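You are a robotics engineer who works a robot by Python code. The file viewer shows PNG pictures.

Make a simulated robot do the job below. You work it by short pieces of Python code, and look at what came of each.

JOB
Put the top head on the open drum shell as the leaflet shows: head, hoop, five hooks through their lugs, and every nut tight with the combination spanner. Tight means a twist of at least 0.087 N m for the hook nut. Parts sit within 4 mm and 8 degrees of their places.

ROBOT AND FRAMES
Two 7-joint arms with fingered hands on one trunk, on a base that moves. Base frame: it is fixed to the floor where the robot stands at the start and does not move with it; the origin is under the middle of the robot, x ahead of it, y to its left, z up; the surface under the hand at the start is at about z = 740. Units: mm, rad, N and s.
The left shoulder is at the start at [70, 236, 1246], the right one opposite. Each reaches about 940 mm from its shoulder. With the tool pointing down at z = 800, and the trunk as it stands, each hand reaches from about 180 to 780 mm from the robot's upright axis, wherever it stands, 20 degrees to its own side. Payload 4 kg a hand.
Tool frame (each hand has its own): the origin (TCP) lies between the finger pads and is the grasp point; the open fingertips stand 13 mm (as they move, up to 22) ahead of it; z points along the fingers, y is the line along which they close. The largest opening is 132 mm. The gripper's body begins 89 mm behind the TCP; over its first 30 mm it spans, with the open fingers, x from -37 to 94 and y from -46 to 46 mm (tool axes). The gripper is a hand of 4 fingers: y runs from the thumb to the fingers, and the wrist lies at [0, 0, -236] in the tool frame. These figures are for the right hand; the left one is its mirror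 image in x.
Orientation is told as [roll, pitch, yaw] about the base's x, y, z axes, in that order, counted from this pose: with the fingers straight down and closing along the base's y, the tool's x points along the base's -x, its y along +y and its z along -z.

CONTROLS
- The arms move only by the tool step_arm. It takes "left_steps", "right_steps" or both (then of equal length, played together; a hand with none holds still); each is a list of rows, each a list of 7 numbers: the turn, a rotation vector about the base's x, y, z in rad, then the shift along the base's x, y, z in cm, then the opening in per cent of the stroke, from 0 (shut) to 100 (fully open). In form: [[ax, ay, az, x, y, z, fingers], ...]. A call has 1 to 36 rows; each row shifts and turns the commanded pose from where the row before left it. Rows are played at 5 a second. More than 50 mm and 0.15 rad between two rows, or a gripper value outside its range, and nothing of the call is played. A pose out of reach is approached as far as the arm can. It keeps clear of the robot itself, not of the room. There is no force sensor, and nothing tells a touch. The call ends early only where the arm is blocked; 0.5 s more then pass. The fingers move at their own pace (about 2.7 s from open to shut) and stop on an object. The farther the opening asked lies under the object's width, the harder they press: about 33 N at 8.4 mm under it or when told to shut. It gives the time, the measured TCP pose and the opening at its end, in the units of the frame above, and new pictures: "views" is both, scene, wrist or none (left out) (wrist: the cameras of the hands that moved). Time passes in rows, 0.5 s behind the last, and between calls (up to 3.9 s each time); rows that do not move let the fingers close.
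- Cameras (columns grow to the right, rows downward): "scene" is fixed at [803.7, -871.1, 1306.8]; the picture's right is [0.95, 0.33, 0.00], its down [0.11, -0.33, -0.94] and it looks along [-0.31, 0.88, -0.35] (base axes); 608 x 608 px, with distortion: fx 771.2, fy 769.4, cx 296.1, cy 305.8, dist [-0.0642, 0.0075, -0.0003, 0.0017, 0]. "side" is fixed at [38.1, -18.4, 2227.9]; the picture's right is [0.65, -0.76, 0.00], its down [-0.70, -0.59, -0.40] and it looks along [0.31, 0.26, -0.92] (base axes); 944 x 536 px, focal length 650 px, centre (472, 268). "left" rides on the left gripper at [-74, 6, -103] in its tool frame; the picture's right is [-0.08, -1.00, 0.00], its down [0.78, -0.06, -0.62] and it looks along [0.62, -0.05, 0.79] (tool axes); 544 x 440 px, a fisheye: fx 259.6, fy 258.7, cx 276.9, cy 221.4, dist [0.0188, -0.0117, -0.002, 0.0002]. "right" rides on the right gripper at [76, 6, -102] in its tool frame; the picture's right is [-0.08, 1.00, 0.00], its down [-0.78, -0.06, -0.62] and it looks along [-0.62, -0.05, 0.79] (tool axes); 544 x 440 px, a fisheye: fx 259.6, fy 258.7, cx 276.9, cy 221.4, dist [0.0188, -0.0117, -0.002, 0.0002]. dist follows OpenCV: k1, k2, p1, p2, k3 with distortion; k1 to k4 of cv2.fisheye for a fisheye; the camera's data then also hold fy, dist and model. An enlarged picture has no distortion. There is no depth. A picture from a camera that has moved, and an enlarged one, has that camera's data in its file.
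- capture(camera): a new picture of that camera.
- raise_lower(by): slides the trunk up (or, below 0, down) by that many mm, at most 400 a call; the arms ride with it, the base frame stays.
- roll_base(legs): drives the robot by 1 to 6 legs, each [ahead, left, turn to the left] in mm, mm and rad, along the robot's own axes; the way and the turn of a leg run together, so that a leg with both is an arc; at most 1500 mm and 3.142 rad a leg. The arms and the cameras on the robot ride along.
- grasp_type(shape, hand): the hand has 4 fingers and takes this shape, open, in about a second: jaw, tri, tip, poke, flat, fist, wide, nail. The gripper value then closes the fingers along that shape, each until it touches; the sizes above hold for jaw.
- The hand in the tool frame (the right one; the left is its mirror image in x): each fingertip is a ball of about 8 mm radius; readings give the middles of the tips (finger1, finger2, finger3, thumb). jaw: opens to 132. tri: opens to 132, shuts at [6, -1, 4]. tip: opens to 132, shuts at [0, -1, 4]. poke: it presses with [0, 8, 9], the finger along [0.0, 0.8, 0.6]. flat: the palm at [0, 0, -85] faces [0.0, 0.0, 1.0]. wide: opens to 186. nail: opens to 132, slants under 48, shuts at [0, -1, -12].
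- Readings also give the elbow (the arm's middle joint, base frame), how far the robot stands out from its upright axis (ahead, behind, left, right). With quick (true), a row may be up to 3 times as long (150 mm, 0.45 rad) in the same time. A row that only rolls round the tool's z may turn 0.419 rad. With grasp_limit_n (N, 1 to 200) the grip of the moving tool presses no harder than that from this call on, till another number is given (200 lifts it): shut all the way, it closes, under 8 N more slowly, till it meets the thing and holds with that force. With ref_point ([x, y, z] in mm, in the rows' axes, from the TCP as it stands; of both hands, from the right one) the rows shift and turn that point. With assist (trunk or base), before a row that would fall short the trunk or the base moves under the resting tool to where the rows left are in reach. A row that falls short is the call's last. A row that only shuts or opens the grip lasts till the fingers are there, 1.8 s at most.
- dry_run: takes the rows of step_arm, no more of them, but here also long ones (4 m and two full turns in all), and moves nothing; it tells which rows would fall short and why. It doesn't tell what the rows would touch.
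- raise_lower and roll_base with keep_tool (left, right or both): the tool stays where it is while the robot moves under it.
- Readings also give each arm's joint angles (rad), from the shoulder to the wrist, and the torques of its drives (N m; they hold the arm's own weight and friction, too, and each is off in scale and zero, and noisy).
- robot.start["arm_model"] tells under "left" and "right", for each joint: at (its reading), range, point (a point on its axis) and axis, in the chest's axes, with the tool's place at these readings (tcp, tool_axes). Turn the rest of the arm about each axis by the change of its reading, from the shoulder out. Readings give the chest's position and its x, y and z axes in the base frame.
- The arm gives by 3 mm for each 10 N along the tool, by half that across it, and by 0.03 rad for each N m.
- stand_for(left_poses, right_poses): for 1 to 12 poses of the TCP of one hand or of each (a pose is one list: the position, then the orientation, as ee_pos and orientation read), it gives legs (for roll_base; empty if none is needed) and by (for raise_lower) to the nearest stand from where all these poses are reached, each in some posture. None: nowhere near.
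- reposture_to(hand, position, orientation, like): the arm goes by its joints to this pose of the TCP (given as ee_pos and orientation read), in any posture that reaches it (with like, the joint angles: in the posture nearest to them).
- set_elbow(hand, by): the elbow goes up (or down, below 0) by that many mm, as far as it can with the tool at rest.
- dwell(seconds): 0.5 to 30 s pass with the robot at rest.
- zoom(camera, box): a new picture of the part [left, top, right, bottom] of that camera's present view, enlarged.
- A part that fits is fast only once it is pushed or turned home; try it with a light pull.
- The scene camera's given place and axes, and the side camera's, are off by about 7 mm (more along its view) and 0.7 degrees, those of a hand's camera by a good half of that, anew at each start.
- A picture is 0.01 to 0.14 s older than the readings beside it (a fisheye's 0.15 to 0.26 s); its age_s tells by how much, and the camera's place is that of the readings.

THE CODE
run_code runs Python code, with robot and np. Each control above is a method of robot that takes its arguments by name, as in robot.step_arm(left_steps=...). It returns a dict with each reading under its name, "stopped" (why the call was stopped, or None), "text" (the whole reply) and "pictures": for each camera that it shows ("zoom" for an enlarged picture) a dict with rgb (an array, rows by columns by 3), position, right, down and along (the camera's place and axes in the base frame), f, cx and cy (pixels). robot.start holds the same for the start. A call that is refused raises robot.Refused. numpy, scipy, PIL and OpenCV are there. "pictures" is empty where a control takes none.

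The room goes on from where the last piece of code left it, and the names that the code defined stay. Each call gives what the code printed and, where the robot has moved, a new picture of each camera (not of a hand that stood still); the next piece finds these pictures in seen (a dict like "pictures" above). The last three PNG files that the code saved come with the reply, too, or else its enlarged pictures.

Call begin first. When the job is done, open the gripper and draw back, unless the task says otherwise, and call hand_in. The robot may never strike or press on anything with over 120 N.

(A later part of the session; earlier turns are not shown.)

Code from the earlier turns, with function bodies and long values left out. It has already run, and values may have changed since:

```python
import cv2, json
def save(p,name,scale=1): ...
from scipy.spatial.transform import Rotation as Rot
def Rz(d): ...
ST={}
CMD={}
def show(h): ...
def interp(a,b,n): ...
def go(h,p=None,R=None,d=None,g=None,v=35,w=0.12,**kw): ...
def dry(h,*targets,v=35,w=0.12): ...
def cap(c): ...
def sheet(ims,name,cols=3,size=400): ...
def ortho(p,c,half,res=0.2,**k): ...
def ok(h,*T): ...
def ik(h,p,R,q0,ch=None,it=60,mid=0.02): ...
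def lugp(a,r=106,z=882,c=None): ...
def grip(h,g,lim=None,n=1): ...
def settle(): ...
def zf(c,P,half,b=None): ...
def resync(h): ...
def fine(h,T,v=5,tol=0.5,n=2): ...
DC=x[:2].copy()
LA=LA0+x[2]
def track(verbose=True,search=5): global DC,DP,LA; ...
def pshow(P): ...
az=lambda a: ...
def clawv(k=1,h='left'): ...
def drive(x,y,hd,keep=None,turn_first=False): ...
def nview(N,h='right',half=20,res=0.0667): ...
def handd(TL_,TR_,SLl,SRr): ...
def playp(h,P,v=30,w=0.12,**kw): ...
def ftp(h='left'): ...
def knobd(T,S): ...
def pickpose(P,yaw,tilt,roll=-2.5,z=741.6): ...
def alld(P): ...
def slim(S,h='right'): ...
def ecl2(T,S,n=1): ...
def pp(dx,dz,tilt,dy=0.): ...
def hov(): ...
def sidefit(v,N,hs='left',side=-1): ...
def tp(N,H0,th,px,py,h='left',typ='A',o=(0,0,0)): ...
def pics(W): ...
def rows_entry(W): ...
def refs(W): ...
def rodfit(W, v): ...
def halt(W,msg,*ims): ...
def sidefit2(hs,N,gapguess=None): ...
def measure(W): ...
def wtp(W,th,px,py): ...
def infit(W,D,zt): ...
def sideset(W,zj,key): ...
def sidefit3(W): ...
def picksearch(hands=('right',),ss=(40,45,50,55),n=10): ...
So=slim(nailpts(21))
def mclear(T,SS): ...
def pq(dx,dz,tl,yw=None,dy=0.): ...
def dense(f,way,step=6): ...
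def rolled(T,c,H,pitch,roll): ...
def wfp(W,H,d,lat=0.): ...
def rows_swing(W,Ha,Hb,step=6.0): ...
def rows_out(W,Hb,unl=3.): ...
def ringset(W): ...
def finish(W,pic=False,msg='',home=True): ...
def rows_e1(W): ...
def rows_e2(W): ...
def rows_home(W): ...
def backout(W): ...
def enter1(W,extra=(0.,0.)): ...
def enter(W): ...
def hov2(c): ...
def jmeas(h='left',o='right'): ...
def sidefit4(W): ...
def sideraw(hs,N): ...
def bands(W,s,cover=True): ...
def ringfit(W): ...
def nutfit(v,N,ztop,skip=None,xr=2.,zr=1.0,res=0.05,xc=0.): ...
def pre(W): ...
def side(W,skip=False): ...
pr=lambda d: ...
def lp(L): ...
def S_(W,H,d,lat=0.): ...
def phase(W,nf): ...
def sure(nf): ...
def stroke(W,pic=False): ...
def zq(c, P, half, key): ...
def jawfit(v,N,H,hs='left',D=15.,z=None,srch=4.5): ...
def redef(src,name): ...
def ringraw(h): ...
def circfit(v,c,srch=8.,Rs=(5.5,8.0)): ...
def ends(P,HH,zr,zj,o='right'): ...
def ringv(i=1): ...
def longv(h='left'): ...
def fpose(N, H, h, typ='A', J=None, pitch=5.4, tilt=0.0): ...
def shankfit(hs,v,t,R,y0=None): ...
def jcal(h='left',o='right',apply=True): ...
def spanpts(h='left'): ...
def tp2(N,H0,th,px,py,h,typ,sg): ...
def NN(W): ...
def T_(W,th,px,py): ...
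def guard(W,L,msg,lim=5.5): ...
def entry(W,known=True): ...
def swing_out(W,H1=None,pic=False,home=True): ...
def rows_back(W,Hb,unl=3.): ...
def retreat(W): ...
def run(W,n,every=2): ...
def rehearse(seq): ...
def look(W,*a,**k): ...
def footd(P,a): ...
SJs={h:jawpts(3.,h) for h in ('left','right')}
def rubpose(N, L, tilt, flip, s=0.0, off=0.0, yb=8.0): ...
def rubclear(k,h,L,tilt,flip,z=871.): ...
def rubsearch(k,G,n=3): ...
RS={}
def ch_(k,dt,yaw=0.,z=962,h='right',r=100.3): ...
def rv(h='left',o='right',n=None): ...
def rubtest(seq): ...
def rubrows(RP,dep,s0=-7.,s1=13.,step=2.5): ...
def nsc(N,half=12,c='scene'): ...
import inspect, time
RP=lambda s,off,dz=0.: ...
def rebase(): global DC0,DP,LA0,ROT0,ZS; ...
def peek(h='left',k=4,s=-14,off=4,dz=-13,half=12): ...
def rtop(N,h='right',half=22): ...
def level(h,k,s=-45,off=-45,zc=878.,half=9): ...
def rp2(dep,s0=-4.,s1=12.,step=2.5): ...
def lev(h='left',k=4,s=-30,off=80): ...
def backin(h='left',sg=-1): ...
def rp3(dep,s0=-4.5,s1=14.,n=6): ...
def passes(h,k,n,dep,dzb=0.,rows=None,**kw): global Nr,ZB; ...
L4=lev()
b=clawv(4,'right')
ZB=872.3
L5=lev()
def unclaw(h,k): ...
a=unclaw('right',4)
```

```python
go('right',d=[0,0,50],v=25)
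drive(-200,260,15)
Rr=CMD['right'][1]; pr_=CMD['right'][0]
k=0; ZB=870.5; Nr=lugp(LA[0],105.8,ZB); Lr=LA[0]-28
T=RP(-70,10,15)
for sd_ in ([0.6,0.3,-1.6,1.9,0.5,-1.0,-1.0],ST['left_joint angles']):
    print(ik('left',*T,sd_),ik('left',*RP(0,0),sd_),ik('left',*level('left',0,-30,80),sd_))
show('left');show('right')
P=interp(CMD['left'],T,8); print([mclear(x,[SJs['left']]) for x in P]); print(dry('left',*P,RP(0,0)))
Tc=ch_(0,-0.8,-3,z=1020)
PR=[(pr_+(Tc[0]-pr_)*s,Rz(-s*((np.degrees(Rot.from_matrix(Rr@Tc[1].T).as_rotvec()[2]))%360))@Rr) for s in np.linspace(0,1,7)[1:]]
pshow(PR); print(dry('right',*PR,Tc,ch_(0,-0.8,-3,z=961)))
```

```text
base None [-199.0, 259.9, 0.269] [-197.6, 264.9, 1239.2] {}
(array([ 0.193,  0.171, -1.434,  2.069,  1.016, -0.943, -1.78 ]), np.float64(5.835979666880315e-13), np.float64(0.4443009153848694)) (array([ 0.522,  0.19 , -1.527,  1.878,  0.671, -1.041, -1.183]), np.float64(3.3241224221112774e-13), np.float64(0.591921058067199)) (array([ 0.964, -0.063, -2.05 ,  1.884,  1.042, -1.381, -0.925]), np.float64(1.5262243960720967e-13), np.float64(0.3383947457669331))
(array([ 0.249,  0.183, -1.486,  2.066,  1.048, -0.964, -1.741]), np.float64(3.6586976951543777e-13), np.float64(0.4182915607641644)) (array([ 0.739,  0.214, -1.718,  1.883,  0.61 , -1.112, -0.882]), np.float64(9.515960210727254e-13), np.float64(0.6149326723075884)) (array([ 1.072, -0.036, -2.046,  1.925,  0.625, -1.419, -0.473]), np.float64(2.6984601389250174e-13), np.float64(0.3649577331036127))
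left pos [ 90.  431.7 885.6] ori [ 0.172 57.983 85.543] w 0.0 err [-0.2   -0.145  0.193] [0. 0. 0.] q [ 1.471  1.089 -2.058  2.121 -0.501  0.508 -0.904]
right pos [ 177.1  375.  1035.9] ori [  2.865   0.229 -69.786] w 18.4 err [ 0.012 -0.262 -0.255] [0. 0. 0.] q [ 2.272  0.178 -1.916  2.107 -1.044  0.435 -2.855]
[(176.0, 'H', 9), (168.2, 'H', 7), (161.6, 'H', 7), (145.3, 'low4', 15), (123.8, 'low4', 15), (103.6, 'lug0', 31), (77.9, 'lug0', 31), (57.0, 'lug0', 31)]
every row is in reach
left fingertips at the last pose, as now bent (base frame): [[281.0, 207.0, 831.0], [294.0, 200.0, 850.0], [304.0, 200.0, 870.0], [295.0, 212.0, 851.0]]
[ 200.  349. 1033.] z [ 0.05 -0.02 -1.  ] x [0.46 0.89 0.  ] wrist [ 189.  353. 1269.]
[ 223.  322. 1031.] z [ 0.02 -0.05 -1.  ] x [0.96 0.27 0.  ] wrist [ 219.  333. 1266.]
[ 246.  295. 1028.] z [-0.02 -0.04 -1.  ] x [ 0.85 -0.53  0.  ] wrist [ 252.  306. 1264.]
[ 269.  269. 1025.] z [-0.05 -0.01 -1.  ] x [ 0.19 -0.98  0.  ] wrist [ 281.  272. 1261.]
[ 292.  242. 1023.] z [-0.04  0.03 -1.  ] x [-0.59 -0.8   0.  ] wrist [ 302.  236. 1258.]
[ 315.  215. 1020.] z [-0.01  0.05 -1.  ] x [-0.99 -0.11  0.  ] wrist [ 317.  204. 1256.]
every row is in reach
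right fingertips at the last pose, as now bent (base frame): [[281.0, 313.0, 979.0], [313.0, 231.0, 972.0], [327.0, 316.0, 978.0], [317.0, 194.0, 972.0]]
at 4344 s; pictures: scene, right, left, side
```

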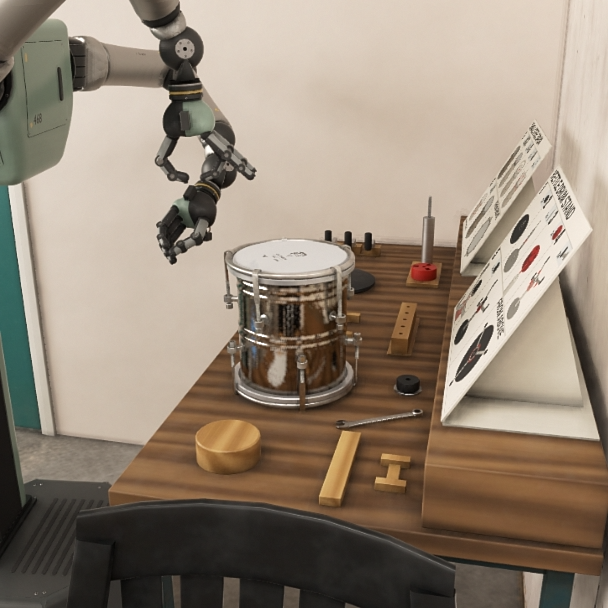

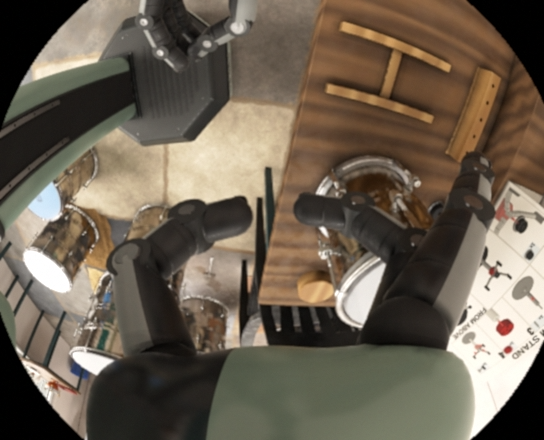

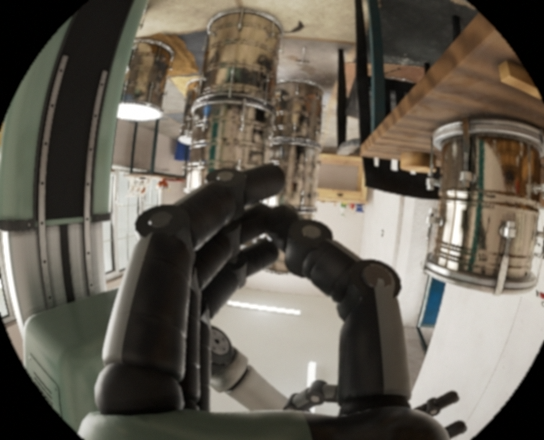

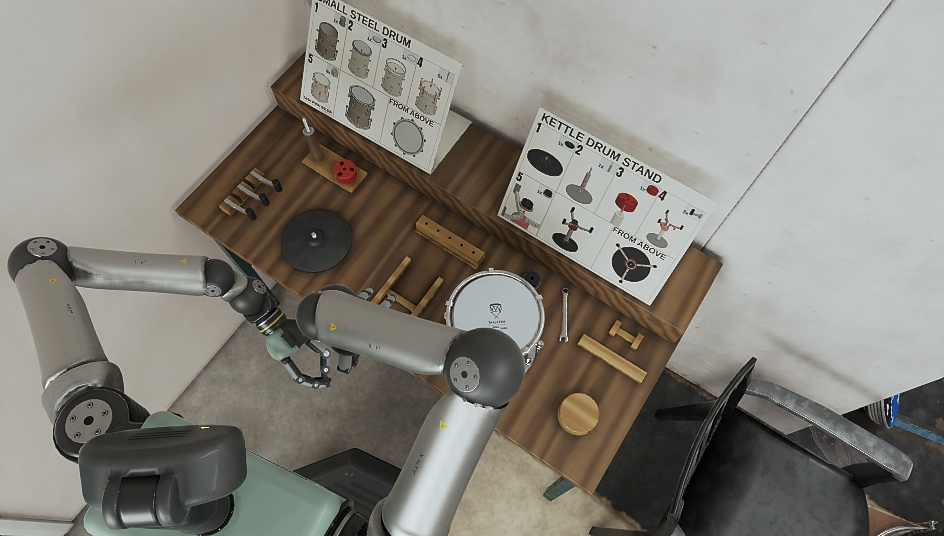

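```python
print([round(handd(x,CMD['left'],So,SJs['left'])) for x in PR])
playp('right',PR+[ch_(0,-0.8,-3,z=990)],v=30,w=0.14); resync('right')
T=level('left',0,-30,80); P=interp(CMD['left'],T,8); print([mclear(x,[SJs['left']]) for x in P],[round(handd(x,CMD['right'],SJs['left'],So)) for x in P])
assert ok('left',*P); playp('left',P); resync('left'); show('left'); show('right'); track()
L0=nview(lugp(LA[0],106,875),'left',10,0.0333)[1]
sheet([L0,clawv(0,'right'),cap('left'),zf('side',[*DC,850],135)],'b.png',2,600)
```

```text
[139, 162, 211, 201, 193, 225]
[(176.6, 'H', 9), (170.1, 'H', 9), (155.3, 'low4', 15), (132.3, 'low4', 15), (105.1, 'lug0', 15), (79.6, 'lug0', 15), (65.1, 'lug0', 15), (67.7, 'lug0', 15)] [183, 159, 138, 122, 113, 109, 114, 111]
left pos [236.6 141.1 887.1] ori [ -0.229  57.754 161.173] w 0.0 err [-0.495 -0.155  0.386] [0. 0. 0.] q [ 1.052 -0.061 -2.072  1.915  0.805 -1.426 -0.637]
right pos [313.1 214.5 991.6] ori [3.037 0.286 6.073] w 18.4 err [ 0.653 -0.635  1.283] [ 0.114  0.012 -0.115] q [ 2.096  0.686 -2.053  2.018 -1.225  0.311  1.461]
drum [414.591 229.153  -0.951] change [ 0.024 -0.011 -0.003] res 0.01 [0.82, 0.6, 0.96]
at 4357 s; pictures: scene, right, left, side, b.png
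```

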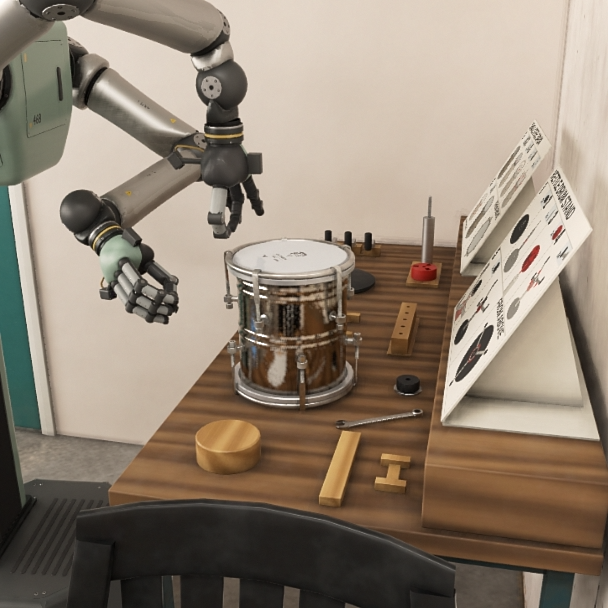

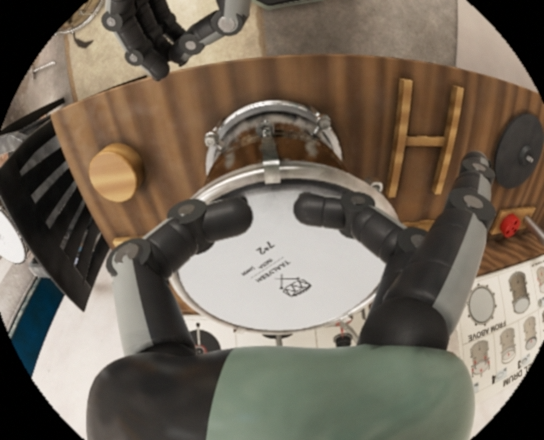

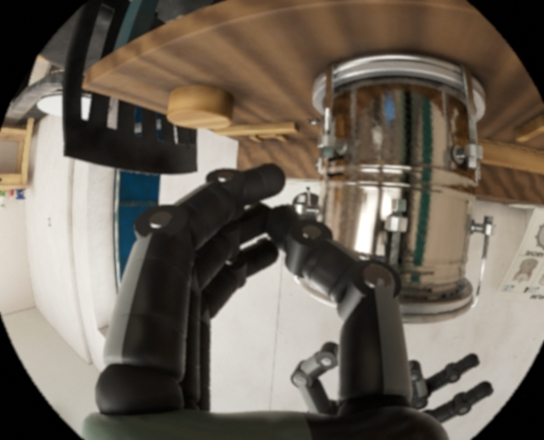

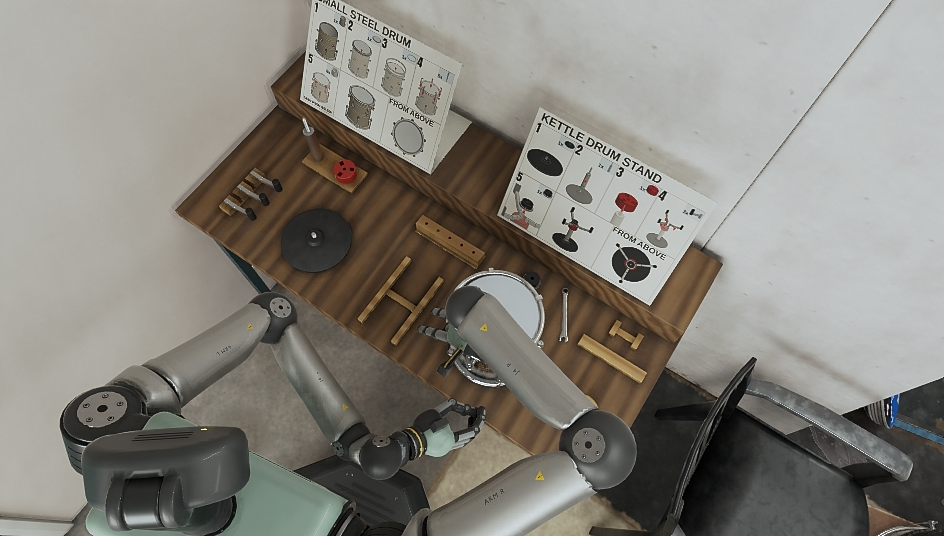

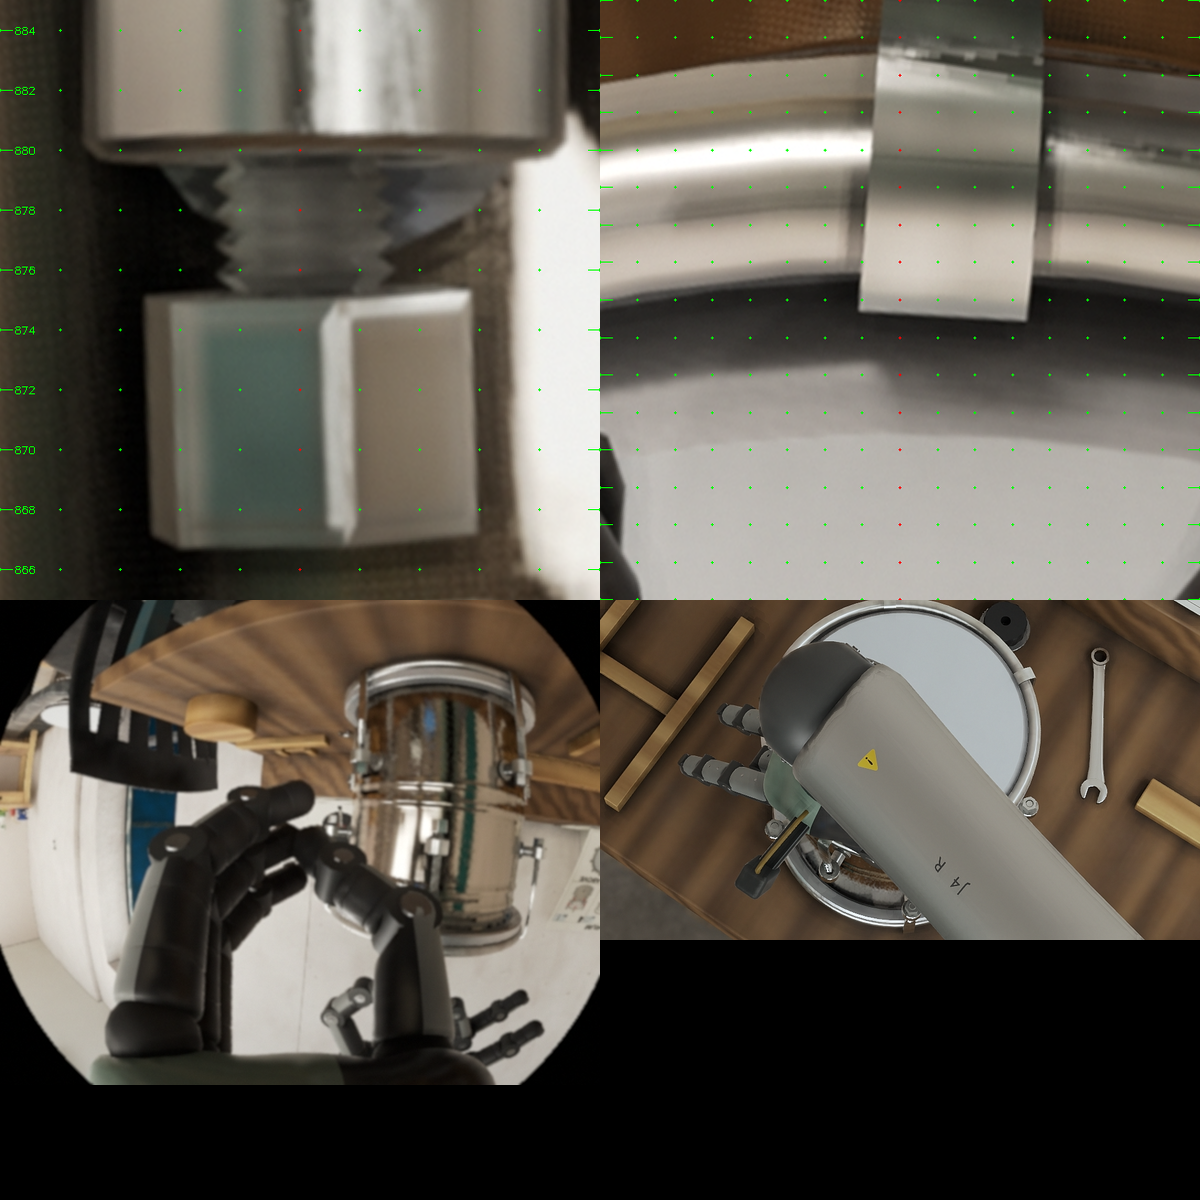

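```python
fine('right',ch_(0,-2.9,-3,z=970,r=101.3),v=12,n=1); a=clawv(0,'right')
print(fine('right',ch_(0,-2.9,-3,z=962.3,r=101.3),v=5)); b=clawv(0,'right')
sheet([a,b],'b.png',2,600); show('right')
```

```text
[-1.343 -0.923  0.128]
right pos [313.2 216.2 963. ] ori [ 3.094 -0.115  6.188] w 18.6 err [-0.78  -0.999  0.7  ] [ 0.106 -0.104  0.006] q [ 2.053  0.675 -2.086  2.018 -1.175  0.251  1.468]
at 4364 s; pictures: scene, right, side, b.png
```

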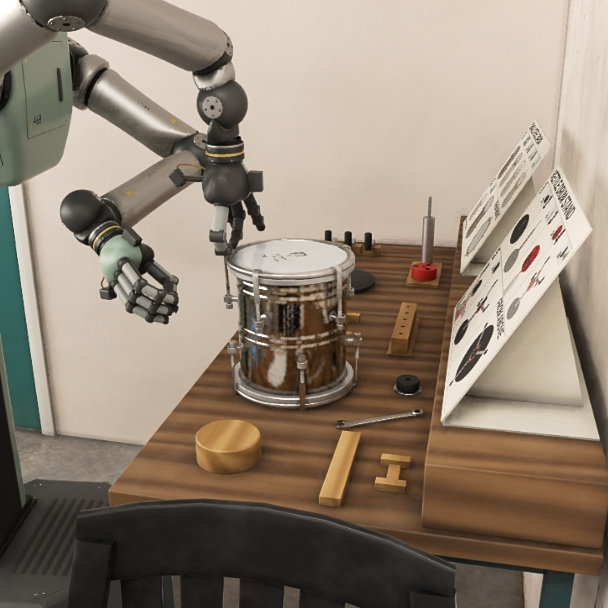

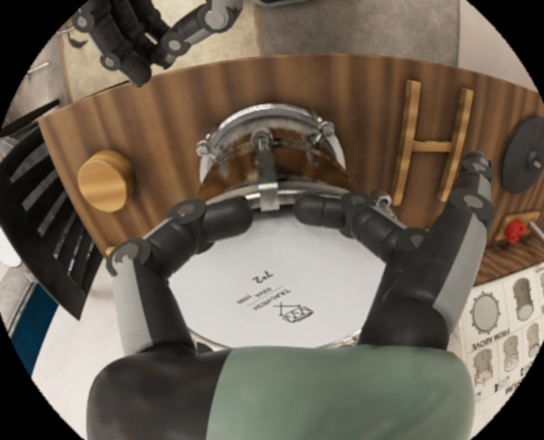

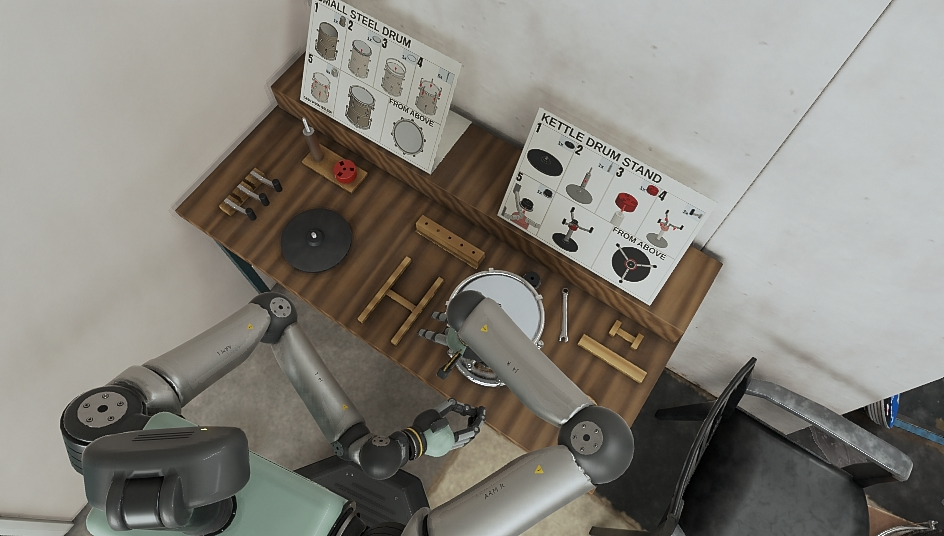

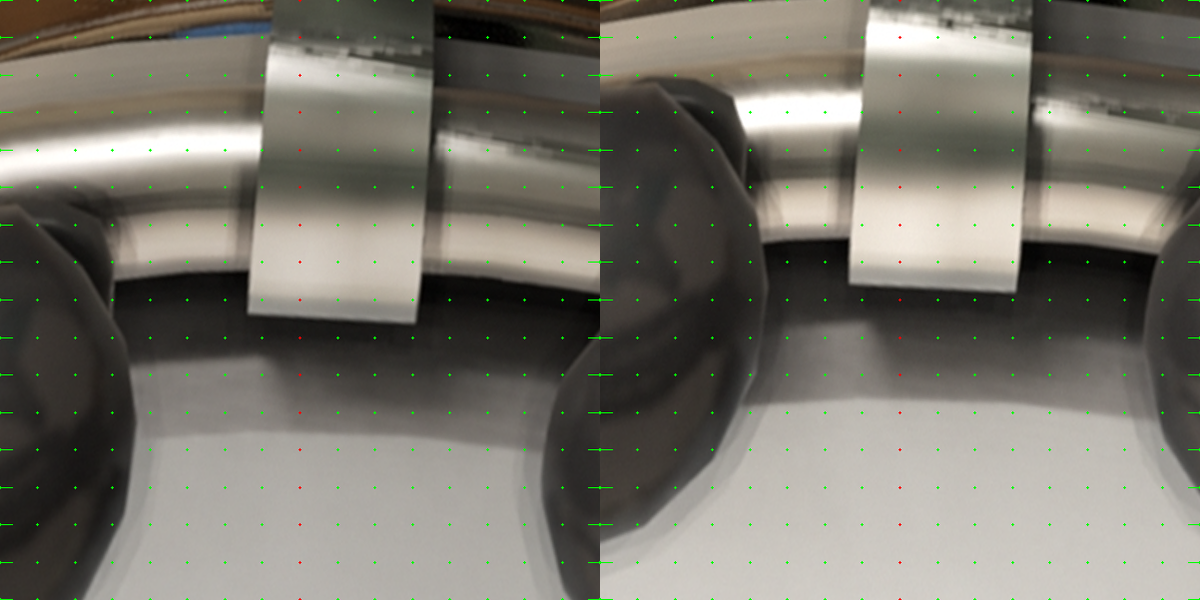

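```python
go('right',d=0.7*az(LA[0]+90),v=2); grip('right',0,7); settle(); a=clawv(0,'right')
go('right',d=1.6*az(LA[0]+90)-0.8*az(LA[0]),v=1); go('right',d=[0,0,-2.3],v=2); b=clawv(0,'right'); show('right'); track()
ZB=870.3; Nr=lugp(LA[0],105.8,ZB); backin(); c=rtop(lugp(LA[0],106,871))
passes('left',0,2,12.5,0.3)
L1=lev('left',0); sheet([a,b,c,L0,L1,clawv(0,'right')],'b.png',3,400)
```

```text
right pos [315.1 215.8 961.8] ori [ 3.209 -0.172  6.131] w 0.7 err [-0.037  0.744  1.8  ] [ 0.226 -0.149 -0.051] q [ 2.053  0.679 -2.087  2.012 -1.175  0.251  1.459]
drum [414.535 229.174  -0.941] change [-0.056  0.021  0.01 ] res 0.03 [0.79, 0.63, 0.95]
drum [414.608 229.221  -0.974] change [ 0.073  0.047 -0.033] res 0.02 [0.78, 0.63, 0.95]
drum [414.646 229.257  -0.991] change [ 0.038  0.036 -0.017] res 0.03 [0.78, 0.63, 0.95]
at 4390 s; pictures: scene, right, side, b.png
```

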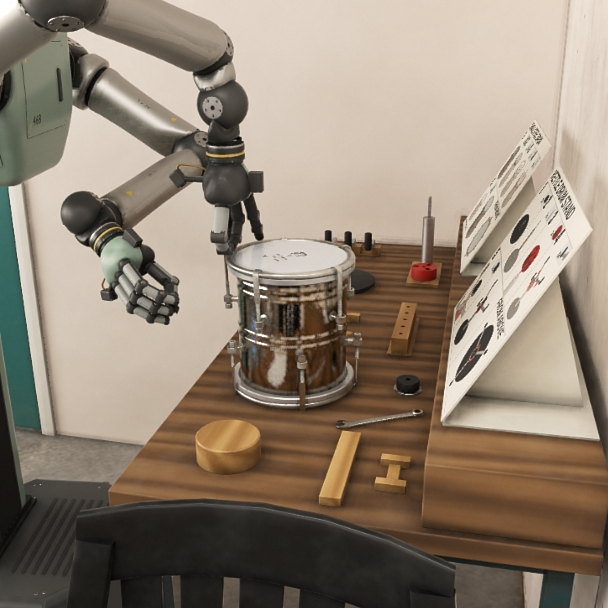

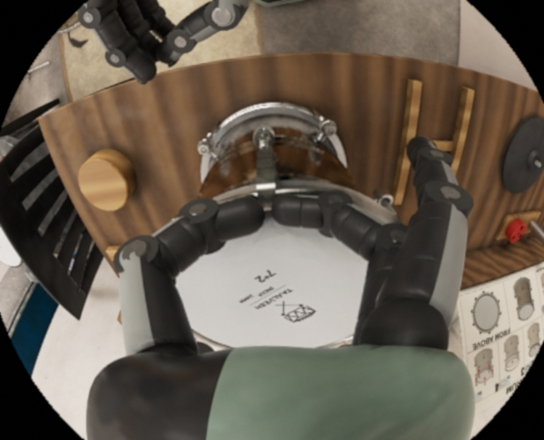

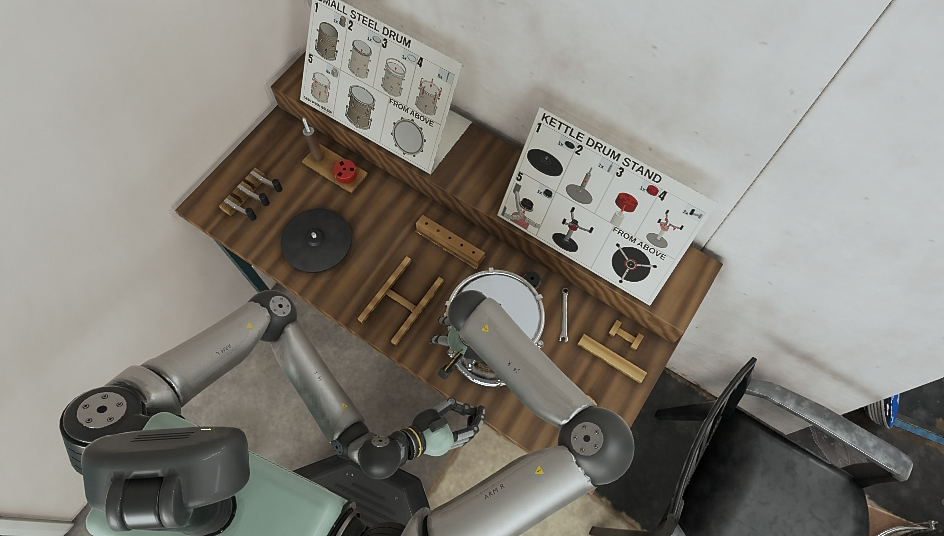

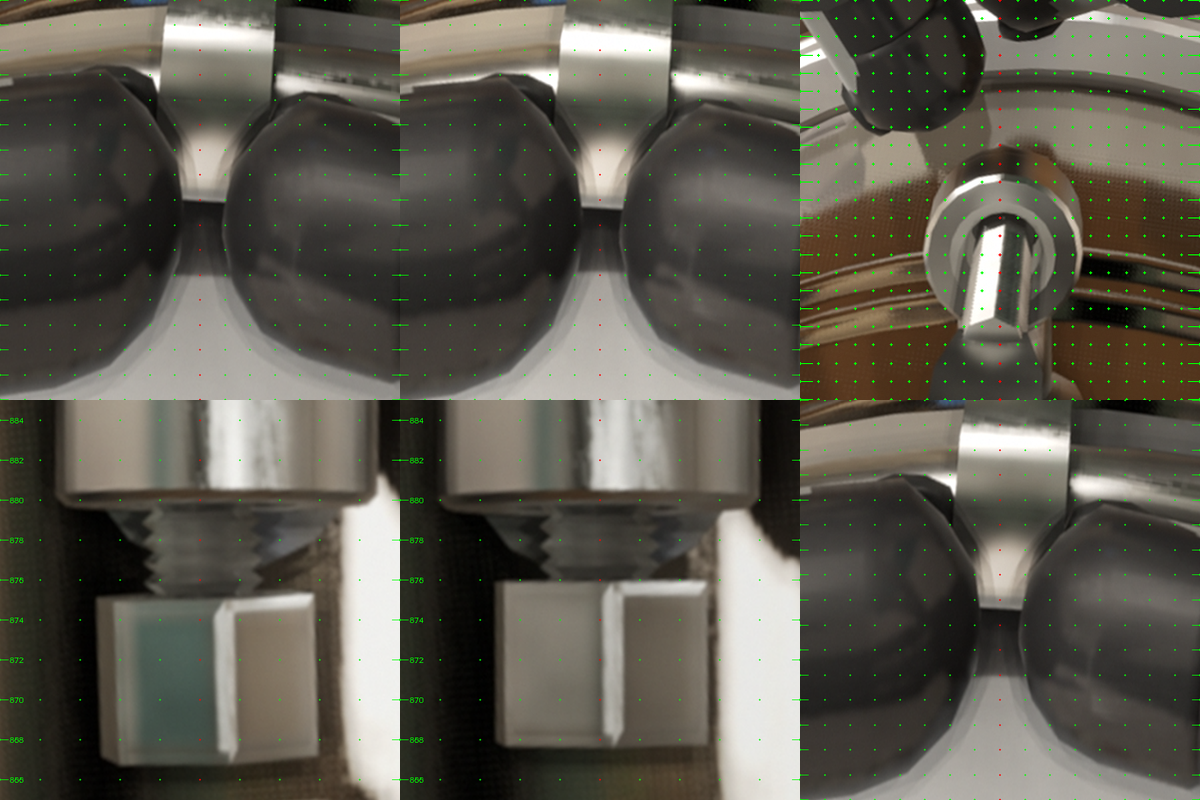

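```python
backin(); t0=time.time()
passes('left',0,6,13,0.27)
print(time.time()-t0,ZB)
L2=lev('left',0); sheet([L1,L2,clawv(0,'right')],'b.png',3,400)
```

```text
drum [414.671 229.296  -1.003] change [ 0.024  0.039 -0.011] res 0.02 [0.77, 0.63, 0.96]
drum [414.735 229.305  -1.016] change [ 0.064  0.008 -0.014] res 0.0 [0.79, 0.61, 0.97]
drum [414.725 229.355  -1.025] change [-0.01   0.05  -0.009] res 0.02 [0.78, 0.62, 0.96]
drum [414.914 229.491  -1.112] change [ 0.19   0.136 -0.088] res 0.02 [0.76, 0.66, 0.97]
drum [415.004 229.522  -1.137] change [ 0.089  0.032 -0.025] res 0.0 [0.73, 0.65, 0.94]
drum [415.028 229.538  -1.149] change [ 0.024  0.016 -0.012] res 0.02 [0.7, 0.65, 0.95]
212.01474571228027 872.5199999999998
at 4444 s; pictures: scene, side, b.png
```

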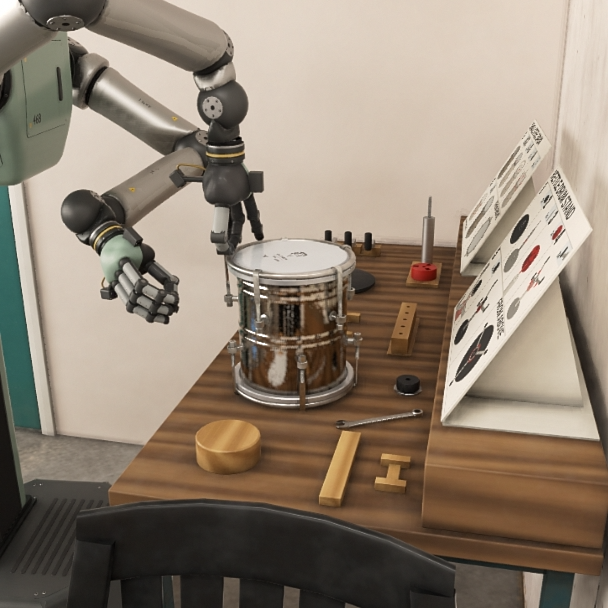

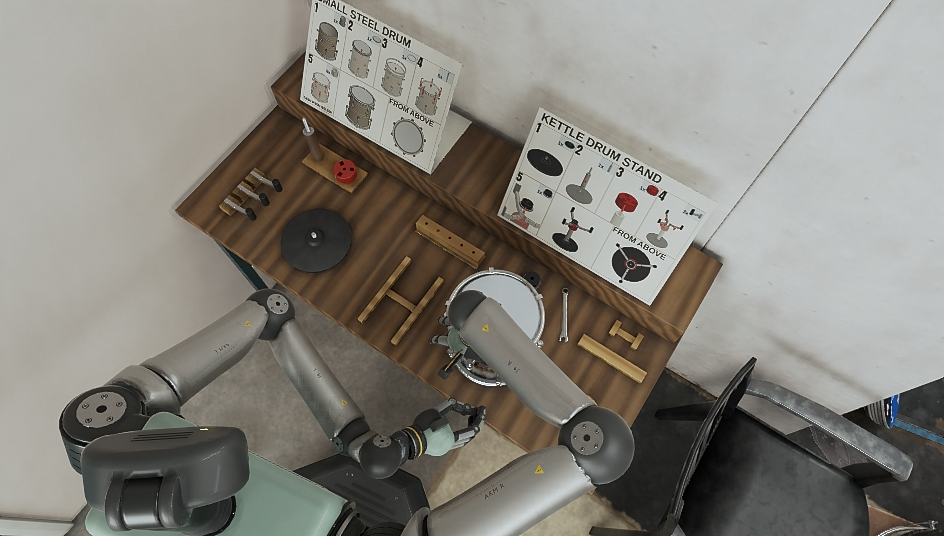

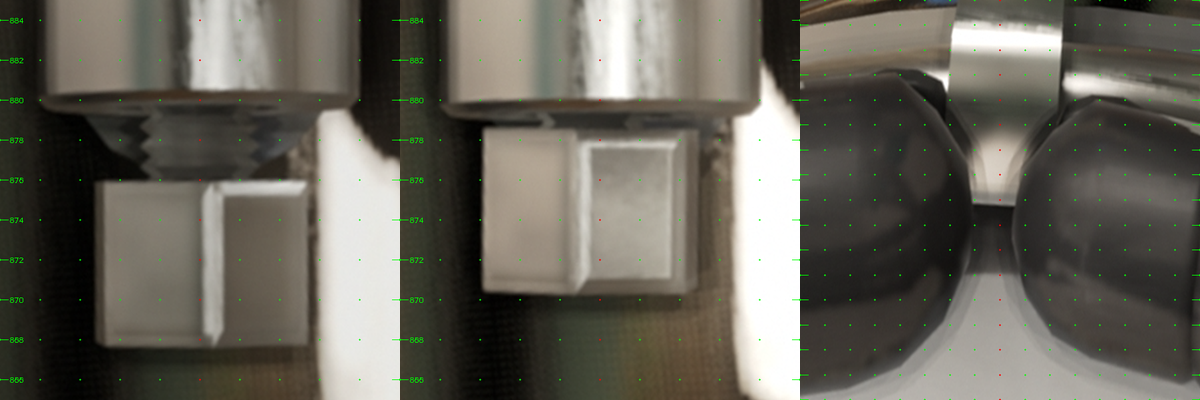

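```python
go('right',d=-1.0*az(LA[0]),v=1)
ZB=872.3; Nr=lugp(LA[0],105.8,ZB); backin()
passes('left',0,2,13,0.1)
L3=lev('left',0); sheet([L2,L3,clawv(0,'right')],'b.png',3,400)
```

```text
drum [415.058 229.589  -1.145] change [0.031 0.051 0.003] res 0.01 [0.78, 0.65, 0.94]
track failed [0.66, 0.62, 0.98]
slid
at 4466 s; pictures: scene, side, b.png
```

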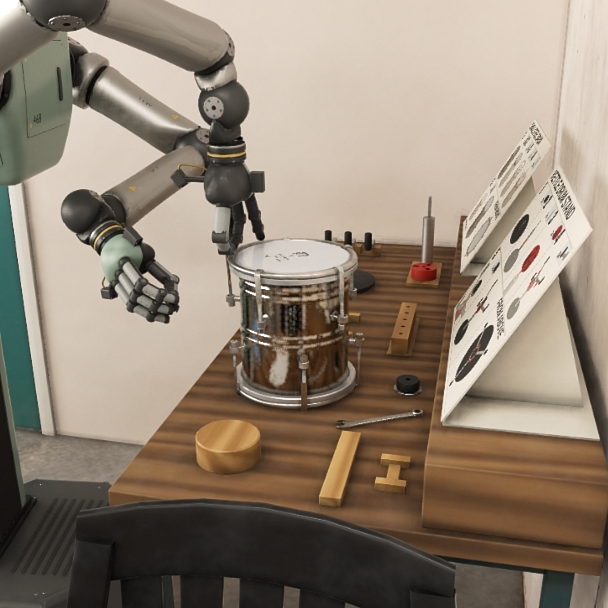

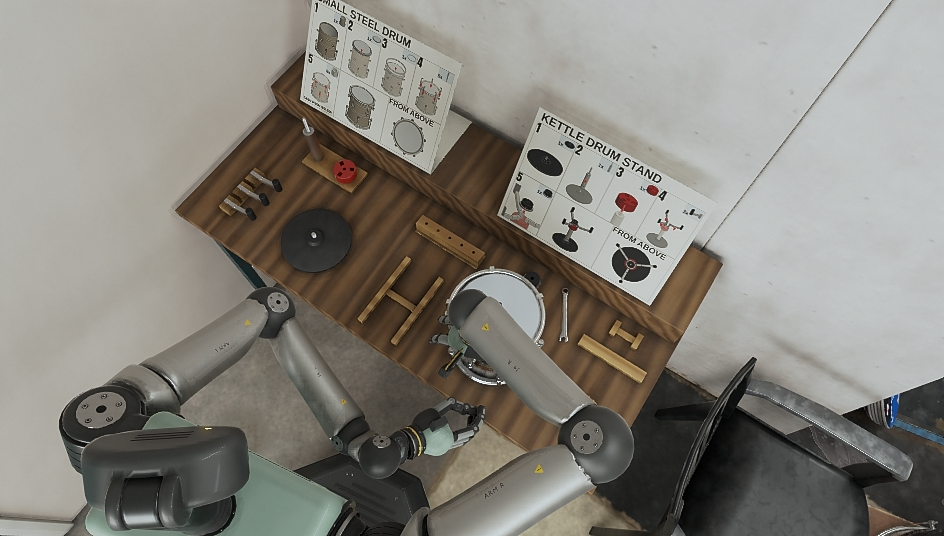

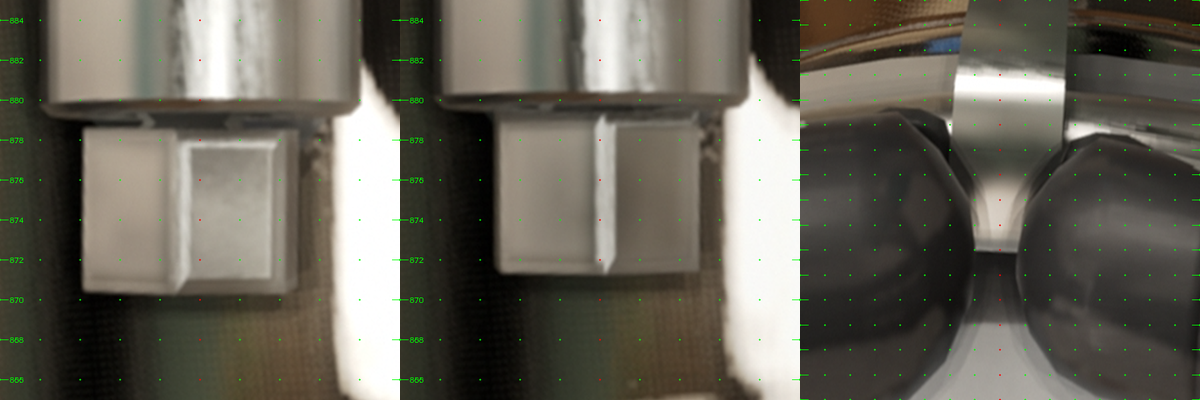

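```python
h='right'
go(h,d=[0,0,3.3],v=2); settle(); grip(h,14,7); settle(); resync(h); go(h,d=[0,0,25],v=10); a=clawv(0,h)
go(h,d=[-40,-60,40],v=30); go(h,d=[-60,-140,0],v=35)
track(search=8); track()
sheet([a,nview(lugp(LA[0],106,875),'left',10,0.0333)[1],zf('side',[*DC,850],135)],'b.png',2,600)
```

```text
STOPPED None [('right hand out of reach, approached as far as the arm can', 'row 5 (row 5: joint 3, 5 at its end (1 is at the shoulder); short by 7.0 mm and 0.0 rad)')]
right pos [ 217.4   21.6 1028.4] ori [3.323 0.    6.245] w 18.3 err [ 1.38   5.846 -0.153] [0.114 0.012 0.   ] q [ 2.815  1.295 -2.541  2.452 -1.471  0.382  1.201]
Traceback (most recent call last):
  File "code582", line 3, in <module>
    go(h,d=[-40,-60,40],v=30); go(h,d=[-60,-140,0],v=35)
                               ~~^^^^^^^^^^^^^^^^^^^^^^^
  File "code5", line 51, in go
    return play({h:interp(CMD[h],b,nrows(CMD[h],b,v,w))},**kw)
  File "code180", line 14, in play
    raise RuntimeError('stopped')
RuntimeError: stopped
at 4473 s; pictures: scene, right, side, 9709_zoom.png
```

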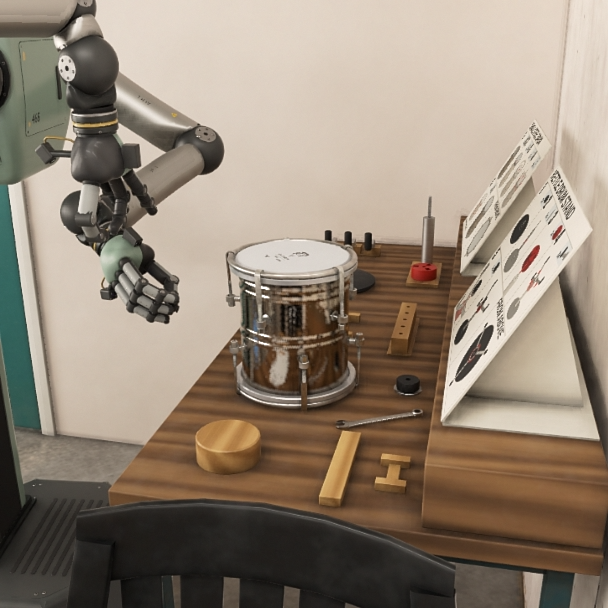

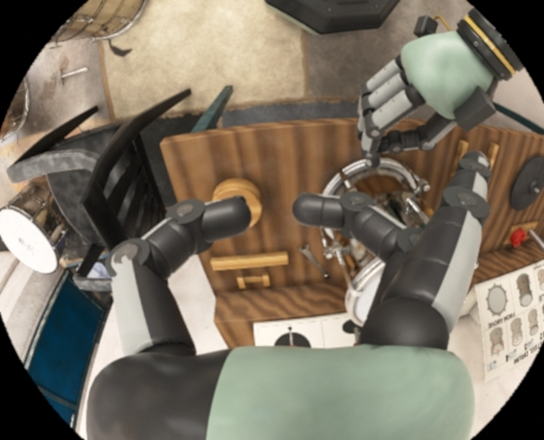

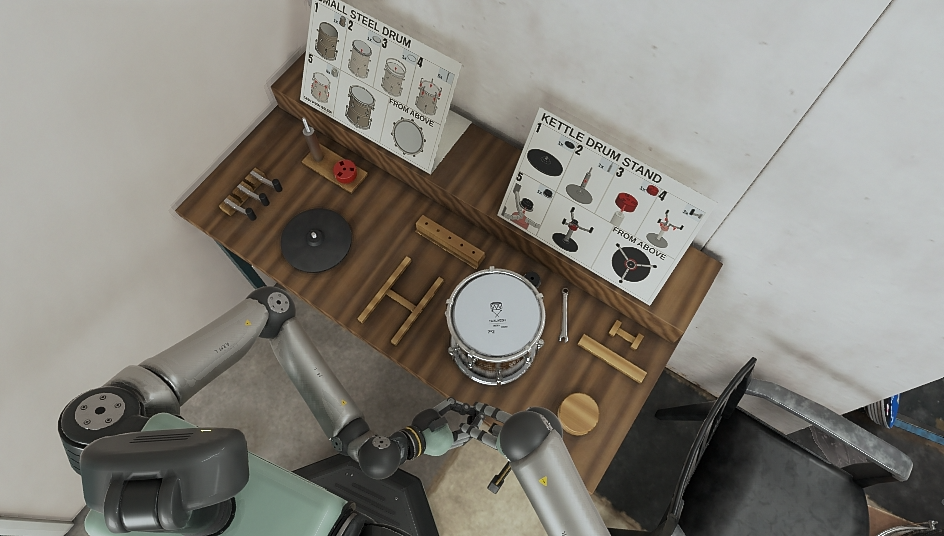

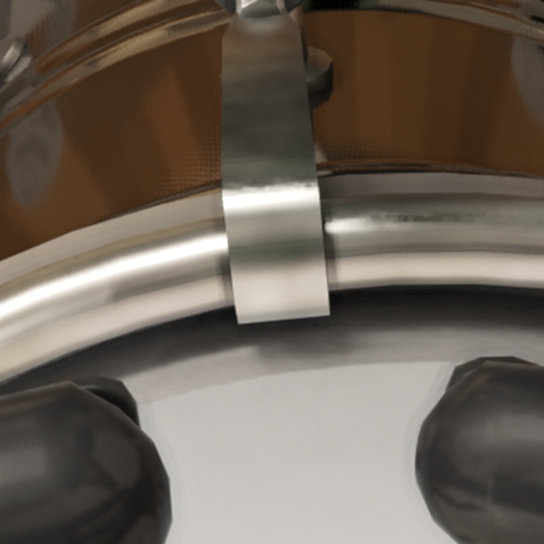

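```python
resync('right'); go('right',d=[50,20,0],v=25); resync('right')
track(search=8); track(); rebase()
def hoopv():
    v=zf('side',[*DC,960],135)
    o=ortho(v,np.array([*DC,965.]),125,0.25,ex=(0,-1,0),ey=(-1,0,0)).copy()
    for k in range(5):
        for r in (90,110):
            p=lugp(LA[k],r,965)[:2]-DC; cv2.circle(o,(int(500-p[1]/0.25),int(500-p[0]/0.25)),3,(255,0,0),-1)
    cv2.circle(o,(500,500),int(102/0.25),(0,255,0),1); return o
save(hoopv(),'a.png')
sheet([nview(lugp(LA[0],106,875),'left',10,0.0333)[1],nsc(lugp(LA[0],106,877)),nsc(lugp(LA[1],106,877)),nsc(lugp(LA[2],106,877))],'b.png',2,600)
print(LA, DC)
```

```text
drum [418.026 230.237  -1.383] change [ 2.968  0.647 -0.238] res 0.04 [0.77, 0.56, 0.98]
drum [418.036 230.226  -1.379] change [ 0.01  -0.01   0.004] res 0.03 [0.75, 0.54, 0.95]
[188.754 260.754 332.754 404.754 476.754] [418.036 230.226]
at 4475 s; pictures: scene, right, side, a.png, b.png
```

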